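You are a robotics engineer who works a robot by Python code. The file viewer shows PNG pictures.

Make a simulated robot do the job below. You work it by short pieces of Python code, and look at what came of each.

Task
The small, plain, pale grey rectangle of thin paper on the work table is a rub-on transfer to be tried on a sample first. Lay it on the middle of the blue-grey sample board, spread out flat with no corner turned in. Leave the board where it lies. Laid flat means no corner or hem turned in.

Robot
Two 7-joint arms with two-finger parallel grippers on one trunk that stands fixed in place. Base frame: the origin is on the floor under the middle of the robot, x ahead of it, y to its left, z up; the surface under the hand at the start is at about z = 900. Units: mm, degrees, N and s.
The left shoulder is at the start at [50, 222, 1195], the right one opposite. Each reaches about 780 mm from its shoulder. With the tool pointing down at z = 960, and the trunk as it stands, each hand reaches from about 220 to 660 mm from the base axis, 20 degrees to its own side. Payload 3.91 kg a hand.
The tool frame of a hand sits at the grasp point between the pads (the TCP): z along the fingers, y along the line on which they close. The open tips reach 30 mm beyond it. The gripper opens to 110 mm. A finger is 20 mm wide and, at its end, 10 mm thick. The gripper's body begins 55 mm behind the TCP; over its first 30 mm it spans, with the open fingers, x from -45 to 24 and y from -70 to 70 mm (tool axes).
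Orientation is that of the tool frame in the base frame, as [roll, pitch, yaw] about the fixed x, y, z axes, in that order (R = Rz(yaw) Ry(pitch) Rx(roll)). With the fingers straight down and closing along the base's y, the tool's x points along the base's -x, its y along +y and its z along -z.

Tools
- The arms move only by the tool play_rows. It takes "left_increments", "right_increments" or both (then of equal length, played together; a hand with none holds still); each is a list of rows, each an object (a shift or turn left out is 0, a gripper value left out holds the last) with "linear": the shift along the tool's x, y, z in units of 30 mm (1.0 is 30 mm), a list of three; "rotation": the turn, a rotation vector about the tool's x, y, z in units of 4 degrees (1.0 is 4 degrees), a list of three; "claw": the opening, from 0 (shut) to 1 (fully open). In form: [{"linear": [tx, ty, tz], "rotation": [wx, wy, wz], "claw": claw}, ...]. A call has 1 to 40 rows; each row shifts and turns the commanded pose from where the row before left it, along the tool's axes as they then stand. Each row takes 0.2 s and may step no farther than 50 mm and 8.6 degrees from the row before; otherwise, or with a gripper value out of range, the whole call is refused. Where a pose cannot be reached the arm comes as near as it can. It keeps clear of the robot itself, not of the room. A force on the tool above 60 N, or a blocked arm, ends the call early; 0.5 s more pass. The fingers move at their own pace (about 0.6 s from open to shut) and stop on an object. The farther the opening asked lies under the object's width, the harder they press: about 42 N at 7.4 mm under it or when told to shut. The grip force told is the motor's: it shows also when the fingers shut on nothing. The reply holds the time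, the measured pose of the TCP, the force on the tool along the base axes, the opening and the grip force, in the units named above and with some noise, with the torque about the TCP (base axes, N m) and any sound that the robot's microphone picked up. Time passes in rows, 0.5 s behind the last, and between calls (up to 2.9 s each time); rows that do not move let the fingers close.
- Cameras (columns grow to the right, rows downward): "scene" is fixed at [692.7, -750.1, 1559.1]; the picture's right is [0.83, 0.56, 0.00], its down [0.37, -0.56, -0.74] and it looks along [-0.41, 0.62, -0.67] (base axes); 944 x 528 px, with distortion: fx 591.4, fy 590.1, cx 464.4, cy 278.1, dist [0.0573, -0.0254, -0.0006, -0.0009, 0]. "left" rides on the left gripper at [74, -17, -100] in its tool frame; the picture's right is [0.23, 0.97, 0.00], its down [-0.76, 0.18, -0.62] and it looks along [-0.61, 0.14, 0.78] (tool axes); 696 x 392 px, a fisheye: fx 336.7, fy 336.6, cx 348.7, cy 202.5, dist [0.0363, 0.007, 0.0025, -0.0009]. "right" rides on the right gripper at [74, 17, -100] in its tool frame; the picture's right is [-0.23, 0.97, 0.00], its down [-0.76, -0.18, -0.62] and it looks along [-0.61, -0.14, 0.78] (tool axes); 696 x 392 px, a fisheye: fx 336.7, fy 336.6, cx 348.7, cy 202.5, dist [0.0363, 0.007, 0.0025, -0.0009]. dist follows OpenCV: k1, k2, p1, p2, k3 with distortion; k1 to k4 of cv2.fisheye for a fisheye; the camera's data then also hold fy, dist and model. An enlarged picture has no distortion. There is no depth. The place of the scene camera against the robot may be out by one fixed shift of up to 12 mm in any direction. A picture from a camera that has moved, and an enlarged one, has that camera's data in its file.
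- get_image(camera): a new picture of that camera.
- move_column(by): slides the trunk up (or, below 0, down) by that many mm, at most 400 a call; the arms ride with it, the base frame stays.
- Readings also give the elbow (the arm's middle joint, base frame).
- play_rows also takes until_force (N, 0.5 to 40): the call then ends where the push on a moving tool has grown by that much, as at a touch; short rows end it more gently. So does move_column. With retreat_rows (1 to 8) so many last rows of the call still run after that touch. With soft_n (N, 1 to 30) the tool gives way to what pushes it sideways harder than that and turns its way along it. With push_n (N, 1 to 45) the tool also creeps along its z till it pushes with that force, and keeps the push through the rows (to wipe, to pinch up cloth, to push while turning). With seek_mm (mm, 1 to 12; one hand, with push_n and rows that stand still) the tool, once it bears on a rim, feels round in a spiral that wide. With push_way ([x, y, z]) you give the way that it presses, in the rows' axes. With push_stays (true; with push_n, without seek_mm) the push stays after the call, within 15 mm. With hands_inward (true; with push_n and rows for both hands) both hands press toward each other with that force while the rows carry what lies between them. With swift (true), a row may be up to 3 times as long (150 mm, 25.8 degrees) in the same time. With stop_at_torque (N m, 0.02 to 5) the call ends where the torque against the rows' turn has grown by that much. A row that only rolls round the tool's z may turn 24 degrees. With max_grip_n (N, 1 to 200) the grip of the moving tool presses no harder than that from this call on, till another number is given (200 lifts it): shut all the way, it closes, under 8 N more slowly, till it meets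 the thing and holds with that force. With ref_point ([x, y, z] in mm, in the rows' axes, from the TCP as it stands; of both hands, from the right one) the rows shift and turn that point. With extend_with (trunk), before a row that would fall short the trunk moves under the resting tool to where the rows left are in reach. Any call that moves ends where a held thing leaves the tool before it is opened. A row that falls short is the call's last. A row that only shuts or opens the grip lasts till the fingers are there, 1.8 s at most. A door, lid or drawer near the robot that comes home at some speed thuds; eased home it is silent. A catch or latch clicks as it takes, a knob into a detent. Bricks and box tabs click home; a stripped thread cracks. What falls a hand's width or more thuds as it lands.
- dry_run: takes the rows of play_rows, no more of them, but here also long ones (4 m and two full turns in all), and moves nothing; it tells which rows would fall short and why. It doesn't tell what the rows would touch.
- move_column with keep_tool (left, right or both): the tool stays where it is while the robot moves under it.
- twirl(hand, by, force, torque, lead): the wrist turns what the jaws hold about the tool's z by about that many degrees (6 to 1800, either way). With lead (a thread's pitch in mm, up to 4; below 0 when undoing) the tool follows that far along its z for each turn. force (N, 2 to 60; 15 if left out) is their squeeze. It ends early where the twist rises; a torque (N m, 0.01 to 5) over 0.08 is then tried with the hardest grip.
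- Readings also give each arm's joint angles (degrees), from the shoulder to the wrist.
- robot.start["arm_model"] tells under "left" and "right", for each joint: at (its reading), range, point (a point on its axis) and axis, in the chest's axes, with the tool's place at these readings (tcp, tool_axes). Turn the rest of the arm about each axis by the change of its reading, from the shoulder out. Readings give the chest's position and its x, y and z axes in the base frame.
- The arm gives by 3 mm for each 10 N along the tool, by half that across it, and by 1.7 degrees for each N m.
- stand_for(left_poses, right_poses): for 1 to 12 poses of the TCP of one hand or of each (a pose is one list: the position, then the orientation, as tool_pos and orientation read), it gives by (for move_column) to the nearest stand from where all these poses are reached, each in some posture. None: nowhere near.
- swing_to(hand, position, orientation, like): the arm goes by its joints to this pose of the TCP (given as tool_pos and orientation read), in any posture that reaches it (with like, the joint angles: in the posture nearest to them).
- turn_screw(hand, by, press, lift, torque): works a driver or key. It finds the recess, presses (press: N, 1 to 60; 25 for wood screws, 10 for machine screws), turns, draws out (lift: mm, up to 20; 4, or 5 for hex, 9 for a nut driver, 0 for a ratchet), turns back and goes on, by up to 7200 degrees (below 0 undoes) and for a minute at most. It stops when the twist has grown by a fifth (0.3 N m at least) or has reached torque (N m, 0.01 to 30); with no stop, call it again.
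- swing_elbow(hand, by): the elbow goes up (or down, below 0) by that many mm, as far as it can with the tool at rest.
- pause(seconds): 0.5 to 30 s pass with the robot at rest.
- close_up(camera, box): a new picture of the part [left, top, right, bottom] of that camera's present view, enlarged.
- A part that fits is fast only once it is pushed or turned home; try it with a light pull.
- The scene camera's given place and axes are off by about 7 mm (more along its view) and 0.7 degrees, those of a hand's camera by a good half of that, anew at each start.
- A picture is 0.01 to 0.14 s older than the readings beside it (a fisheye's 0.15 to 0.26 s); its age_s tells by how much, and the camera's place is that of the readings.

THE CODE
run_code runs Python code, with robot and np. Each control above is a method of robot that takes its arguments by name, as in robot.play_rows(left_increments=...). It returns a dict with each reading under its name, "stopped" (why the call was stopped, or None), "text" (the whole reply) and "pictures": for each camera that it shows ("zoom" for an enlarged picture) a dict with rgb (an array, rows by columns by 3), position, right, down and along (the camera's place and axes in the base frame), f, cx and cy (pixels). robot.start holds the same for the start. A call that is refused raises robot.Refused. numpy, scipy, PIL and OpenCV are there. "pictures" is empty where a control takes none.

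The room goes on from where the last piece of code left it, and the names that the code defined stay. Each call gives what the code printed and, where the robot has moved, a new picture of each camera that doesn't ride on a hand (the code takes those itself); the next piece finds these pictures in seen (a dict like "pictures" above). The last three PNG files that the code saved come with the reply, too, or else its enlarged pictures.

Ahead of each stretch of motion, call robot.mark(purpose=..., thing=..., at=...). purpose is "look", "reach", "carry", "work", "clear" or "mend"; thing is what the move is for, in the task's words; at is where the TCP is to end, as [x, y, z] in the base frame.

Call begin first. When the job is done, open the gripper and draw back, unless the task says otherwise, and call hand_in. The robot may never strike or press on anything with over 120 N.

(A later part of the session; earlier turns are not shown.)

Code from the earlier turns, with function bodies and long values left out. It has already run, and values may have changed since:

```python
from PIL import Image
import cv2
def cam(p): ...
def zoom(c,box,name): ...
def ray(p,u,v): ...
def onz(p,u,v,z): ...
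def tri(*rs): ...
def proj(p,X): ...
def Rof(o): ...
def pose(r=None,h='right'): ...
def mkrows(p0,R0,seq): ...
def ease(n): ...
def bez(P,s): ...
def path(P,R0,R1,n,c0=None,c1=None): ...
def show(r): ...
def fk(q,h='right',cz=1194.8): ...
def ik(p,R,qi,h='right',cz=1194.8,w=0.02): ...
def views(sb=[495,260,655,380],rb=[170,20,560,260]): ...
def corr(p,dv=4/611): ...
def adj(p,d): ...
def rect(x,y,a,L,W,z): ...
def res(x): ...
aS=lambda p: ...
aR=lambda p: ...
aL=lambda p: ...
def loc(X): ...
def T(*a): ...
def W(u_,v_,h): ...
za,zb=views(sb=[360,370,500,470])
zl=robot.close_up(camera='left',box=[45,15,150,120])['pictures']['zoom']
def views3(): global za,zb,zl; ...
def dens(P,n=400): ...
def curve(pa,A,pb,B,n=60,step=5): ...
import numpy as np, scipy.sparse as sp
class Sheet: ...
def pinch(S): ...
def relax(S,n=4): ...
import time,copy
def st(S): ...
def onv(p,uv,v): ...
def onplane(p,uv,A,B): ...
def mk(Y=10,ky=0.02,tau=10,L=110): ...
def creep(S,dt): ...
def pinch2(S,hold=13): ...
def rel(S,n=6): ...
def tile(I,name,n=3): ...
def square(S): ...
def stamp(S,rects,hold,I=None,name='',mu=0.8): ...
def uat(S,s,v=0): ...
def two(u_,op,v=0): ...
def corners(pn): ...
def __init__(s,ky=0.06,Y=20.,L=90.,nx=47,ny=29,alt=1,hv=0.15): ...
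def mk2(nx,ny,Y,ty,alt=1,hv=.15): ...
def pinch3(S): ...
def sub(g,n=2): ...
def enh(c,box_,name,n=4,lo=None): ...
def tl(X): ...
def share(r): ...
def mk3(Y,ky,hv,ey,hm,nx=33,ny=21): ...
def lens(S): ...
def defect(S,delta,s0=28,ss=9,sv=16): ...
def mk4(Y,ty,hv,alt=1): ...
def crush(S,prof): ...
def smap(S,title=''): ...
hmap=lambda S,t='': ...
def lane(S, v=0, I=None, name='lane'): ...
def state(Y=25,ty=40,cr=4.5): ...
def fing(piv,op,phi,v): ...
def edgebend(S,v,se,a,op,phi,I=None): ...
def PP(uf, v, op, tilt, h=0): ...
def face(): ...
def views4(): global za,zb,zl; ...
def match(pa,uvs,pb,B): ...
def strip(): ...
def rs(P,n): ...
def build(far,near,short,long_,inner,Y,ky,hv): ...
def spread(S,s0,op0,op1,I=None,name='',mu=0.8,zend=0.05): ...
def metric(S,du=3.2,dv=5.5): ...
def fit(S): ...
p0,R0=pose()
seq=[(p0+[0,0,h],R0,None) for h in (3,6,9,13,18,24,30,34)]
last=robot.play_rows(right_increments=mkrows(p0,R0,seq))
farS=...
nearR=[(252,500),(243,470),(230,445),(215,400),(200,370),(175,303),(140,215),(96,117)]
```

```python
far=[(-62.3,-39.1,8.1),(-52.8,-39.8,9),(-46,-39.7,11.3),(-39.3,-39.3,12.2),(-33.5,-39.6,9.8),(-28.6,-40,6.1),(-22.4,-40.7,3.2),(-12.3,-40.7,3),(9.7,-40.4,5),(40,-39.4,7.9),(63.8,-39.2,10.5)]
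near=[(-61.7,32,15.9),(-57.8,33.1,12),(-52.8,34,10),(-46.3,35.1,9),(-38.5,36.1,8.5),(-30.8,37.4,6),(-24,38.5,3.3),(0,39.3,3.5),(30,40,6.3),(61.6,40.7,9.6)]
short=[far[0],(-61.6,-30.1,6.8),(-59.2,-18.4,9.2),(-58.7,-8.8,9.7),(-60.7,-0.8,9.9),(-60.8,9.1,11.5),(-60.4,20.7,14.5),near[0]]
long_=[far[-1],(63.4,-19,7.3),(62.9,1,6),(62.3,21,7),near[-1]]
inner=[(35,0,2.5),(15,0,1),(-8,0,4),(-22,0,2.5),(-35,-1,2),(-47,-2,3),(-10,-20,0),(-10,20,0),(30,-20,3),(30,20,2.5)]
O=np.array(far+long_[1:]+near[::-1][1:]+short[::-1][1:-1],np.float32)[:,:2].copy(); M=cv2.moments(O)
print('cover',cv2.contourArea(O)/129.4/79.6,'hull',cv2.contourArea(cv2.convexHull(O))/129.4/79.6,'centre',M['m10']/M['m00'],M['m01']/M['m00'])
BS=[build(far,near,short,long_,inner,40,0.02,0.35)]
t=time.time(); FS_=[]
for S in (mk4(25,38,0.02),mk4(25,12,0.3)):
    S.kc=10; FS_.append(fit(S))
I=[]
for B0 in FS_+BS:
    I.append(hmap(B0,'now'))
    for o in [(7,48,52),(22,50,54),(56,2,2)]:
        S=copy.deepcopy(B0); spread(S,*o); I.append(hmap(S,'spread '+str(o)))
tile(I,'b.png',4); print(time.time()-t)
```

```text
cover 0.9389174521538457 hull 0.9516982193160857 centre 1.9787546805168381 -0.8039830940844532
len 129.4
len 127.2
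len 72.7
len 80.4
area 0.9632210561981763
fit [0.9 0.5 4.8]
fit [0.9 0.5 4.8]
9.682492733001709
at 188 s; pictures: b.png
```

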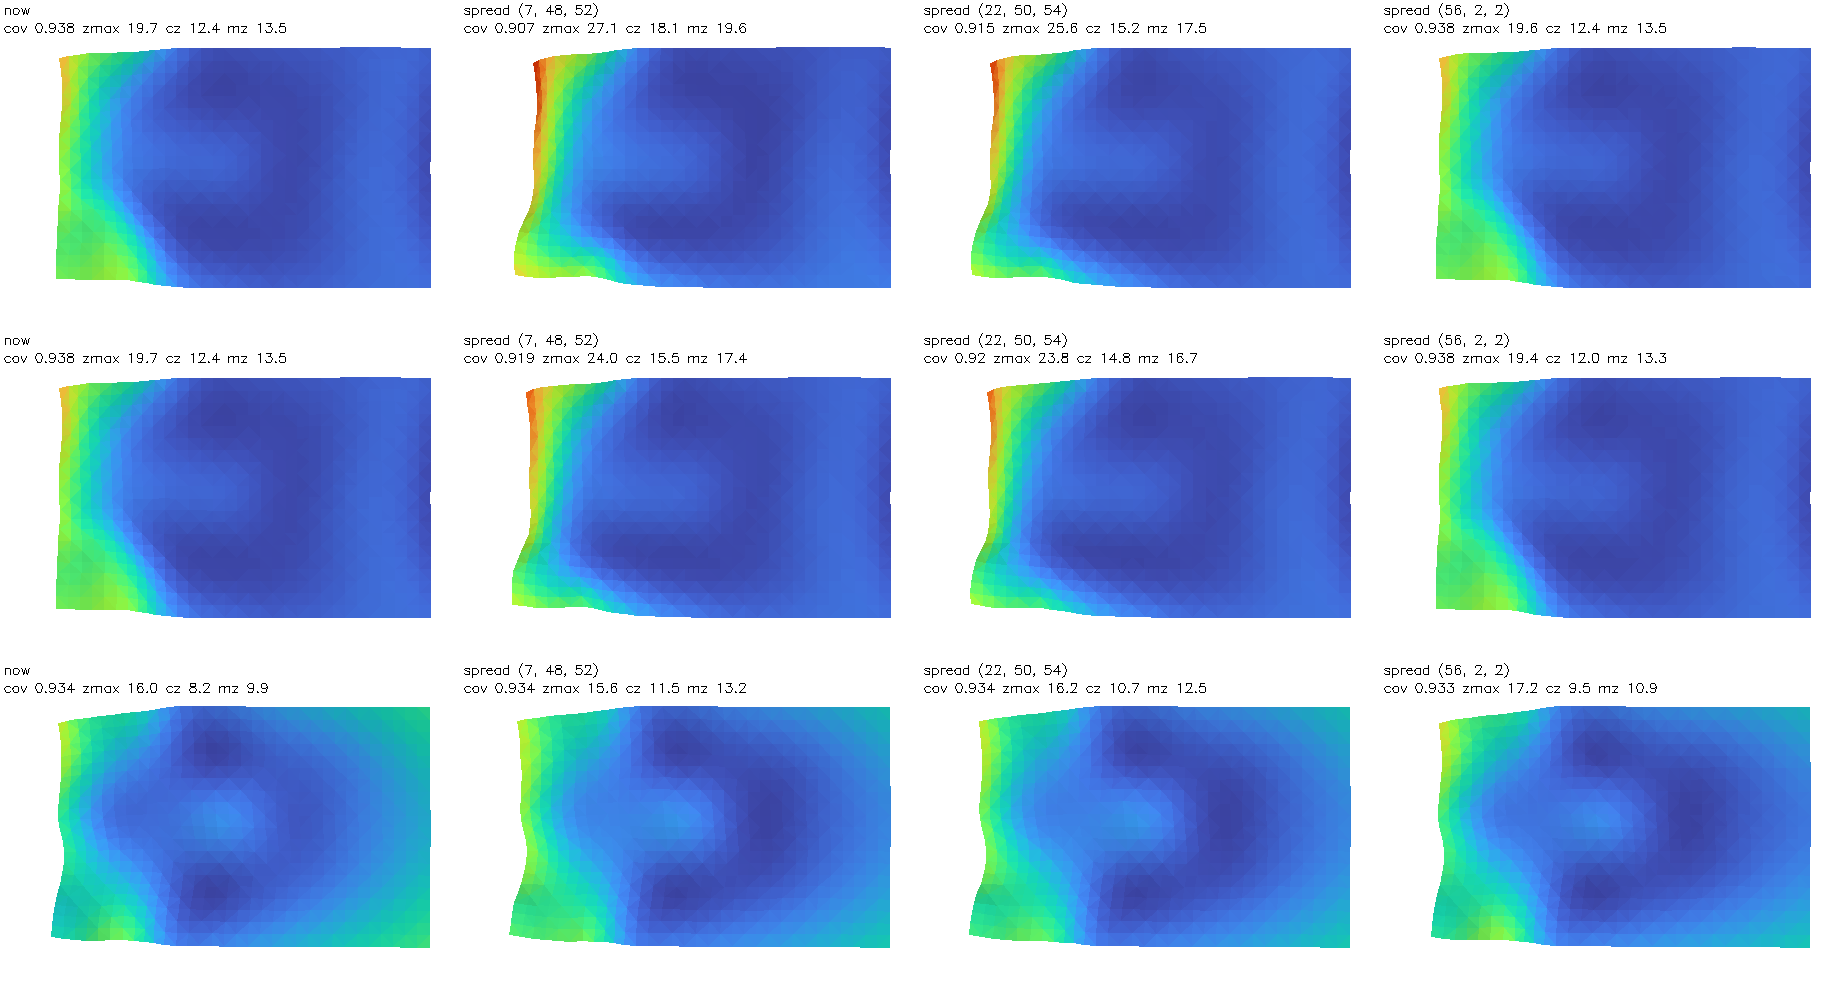

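```python
p0,R0=pose()
tg=np.array([365,-370,1110.])
rows=mkrows(p0,R0,path([p0,p0+[0,0,90],tg],R0,R0,9,60.6/110,1.0))
d=robot.dry_run(right_increments=rows)['text']; print(d)
if d.startswith('every'):
    robot.mark(purpose='clear',thing='rub-on transfer paper',at=tg.tolist())
    last=robot.play_rows(right_increments=rows); show(last)
zf=zoom('scene',[320,350,560,510],'a.png'); zr=zoom('right',[170,0,520,220],'b.png')
a=seen['scene'] if False else robot.get_image(camera='scene')['pictures']['scene']
Image.fromarray(np.uint8(np.clip(128+2*(a['rgb'].astype(int)-robot.start['pictures']['scene']['rgb']),0,255))).save('c.png')
```

```text
every row is in reach
stopped None
clock 190.8
right_tool_pos [366.0, -370.0, 1110.0]
right_orientation [-179.7, -0.1, 55.6]
right_contact_force [0.2, 0.1, 0.7]
right_wrist_torque [0.0, 0.0, 0.01]
right_grip_width 108.1
right_finger_force 0.0
right_joint angles [72.5, 75.0, -49.1, 110.8, -85.2, 114.0, -20.1]
right_elbow [143.2, -506.6, 1180.8]
a.png 3.29 times; it has an f, cx and cy of its own {'position': array([ 692.7, -750.1, 1559.1]), 'right': array([0.8, 0.6, 0. ]), 'down': array([ 0.4, -0.6, -0.7]), 'along': array([-0.4,  0.6, -0.7]), 'f': 1946.2, 'cx': 551.5, 'cy': -236.2, 'age_s': 0.062} (523, 944, 3)
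b.png 1.61 times; it has an f, cx and cy of its own {'position': array([ 423.8, -319.8, 1209.6]), 'right': array([ 0.7, -0.7, -0. ]), 'down': array([-0.6, -0.5,  0.6]), 'along': array([-0.5, -0.4, -0.8]), 'f': 542.6, 'cx': 356.7, 'cy': 534.6, 'age_s': 0.161} (696, 696, 3)
at 191 s; pictures: scene, a.png, b.png, c.png
```

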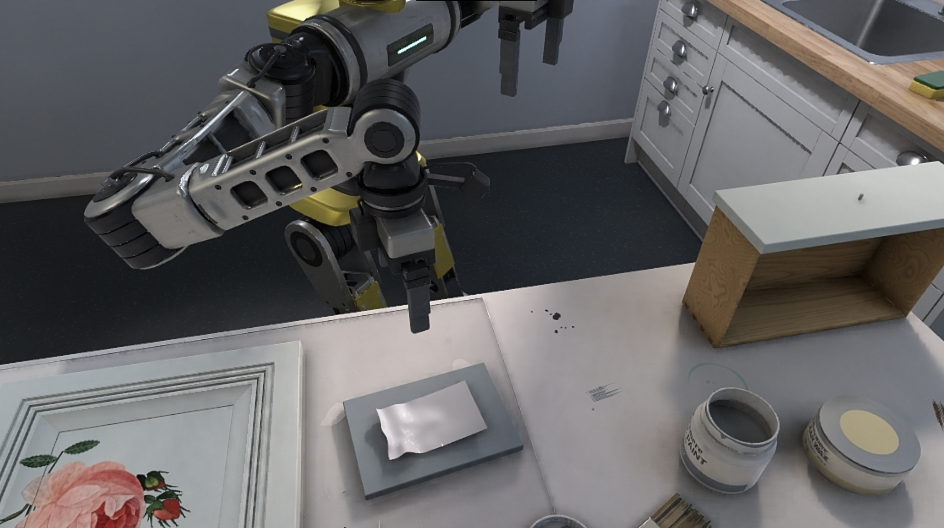

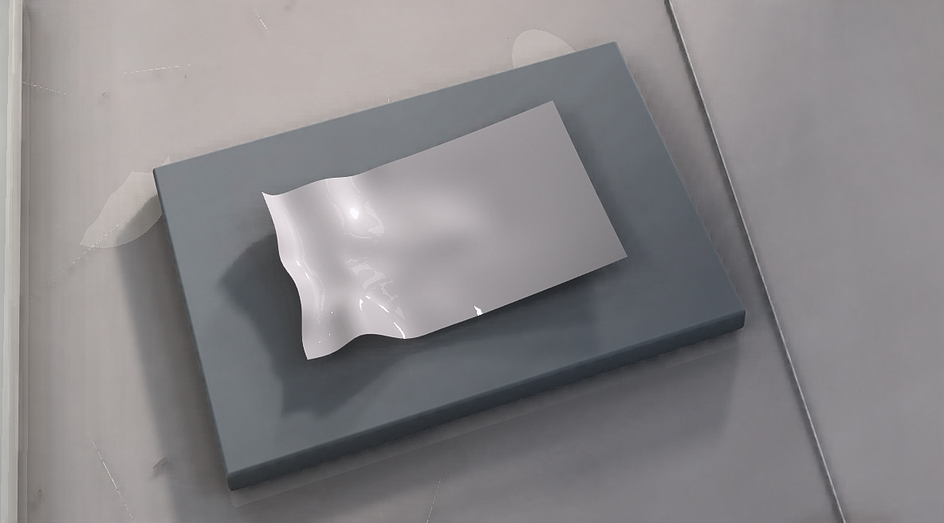

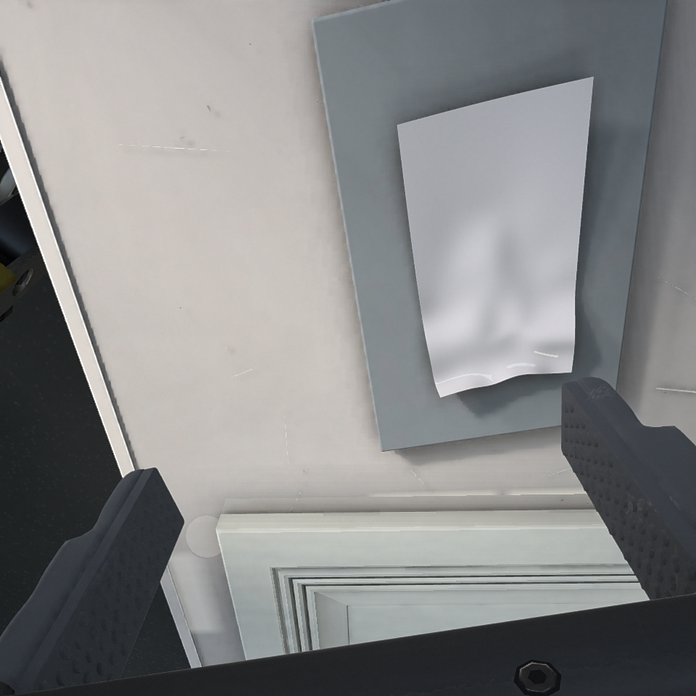

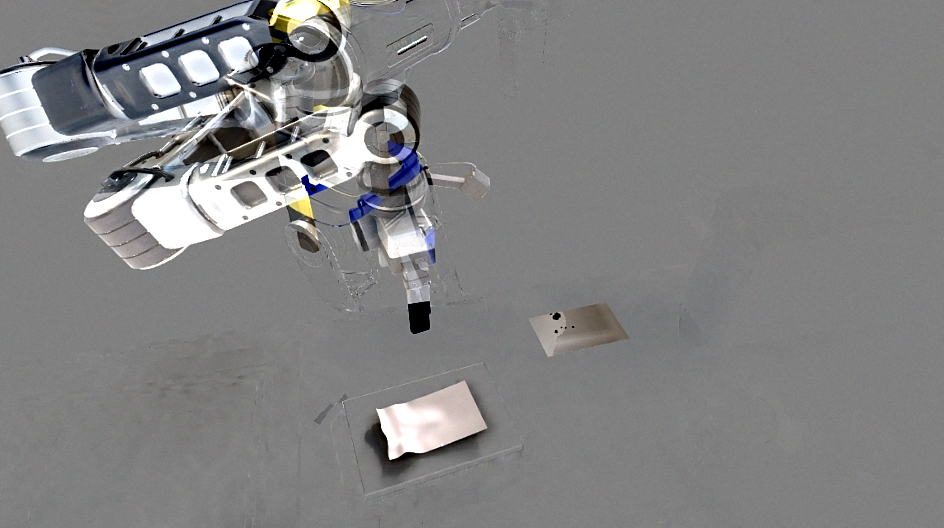

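Request:
hand_in()

```text
Handed in.
```

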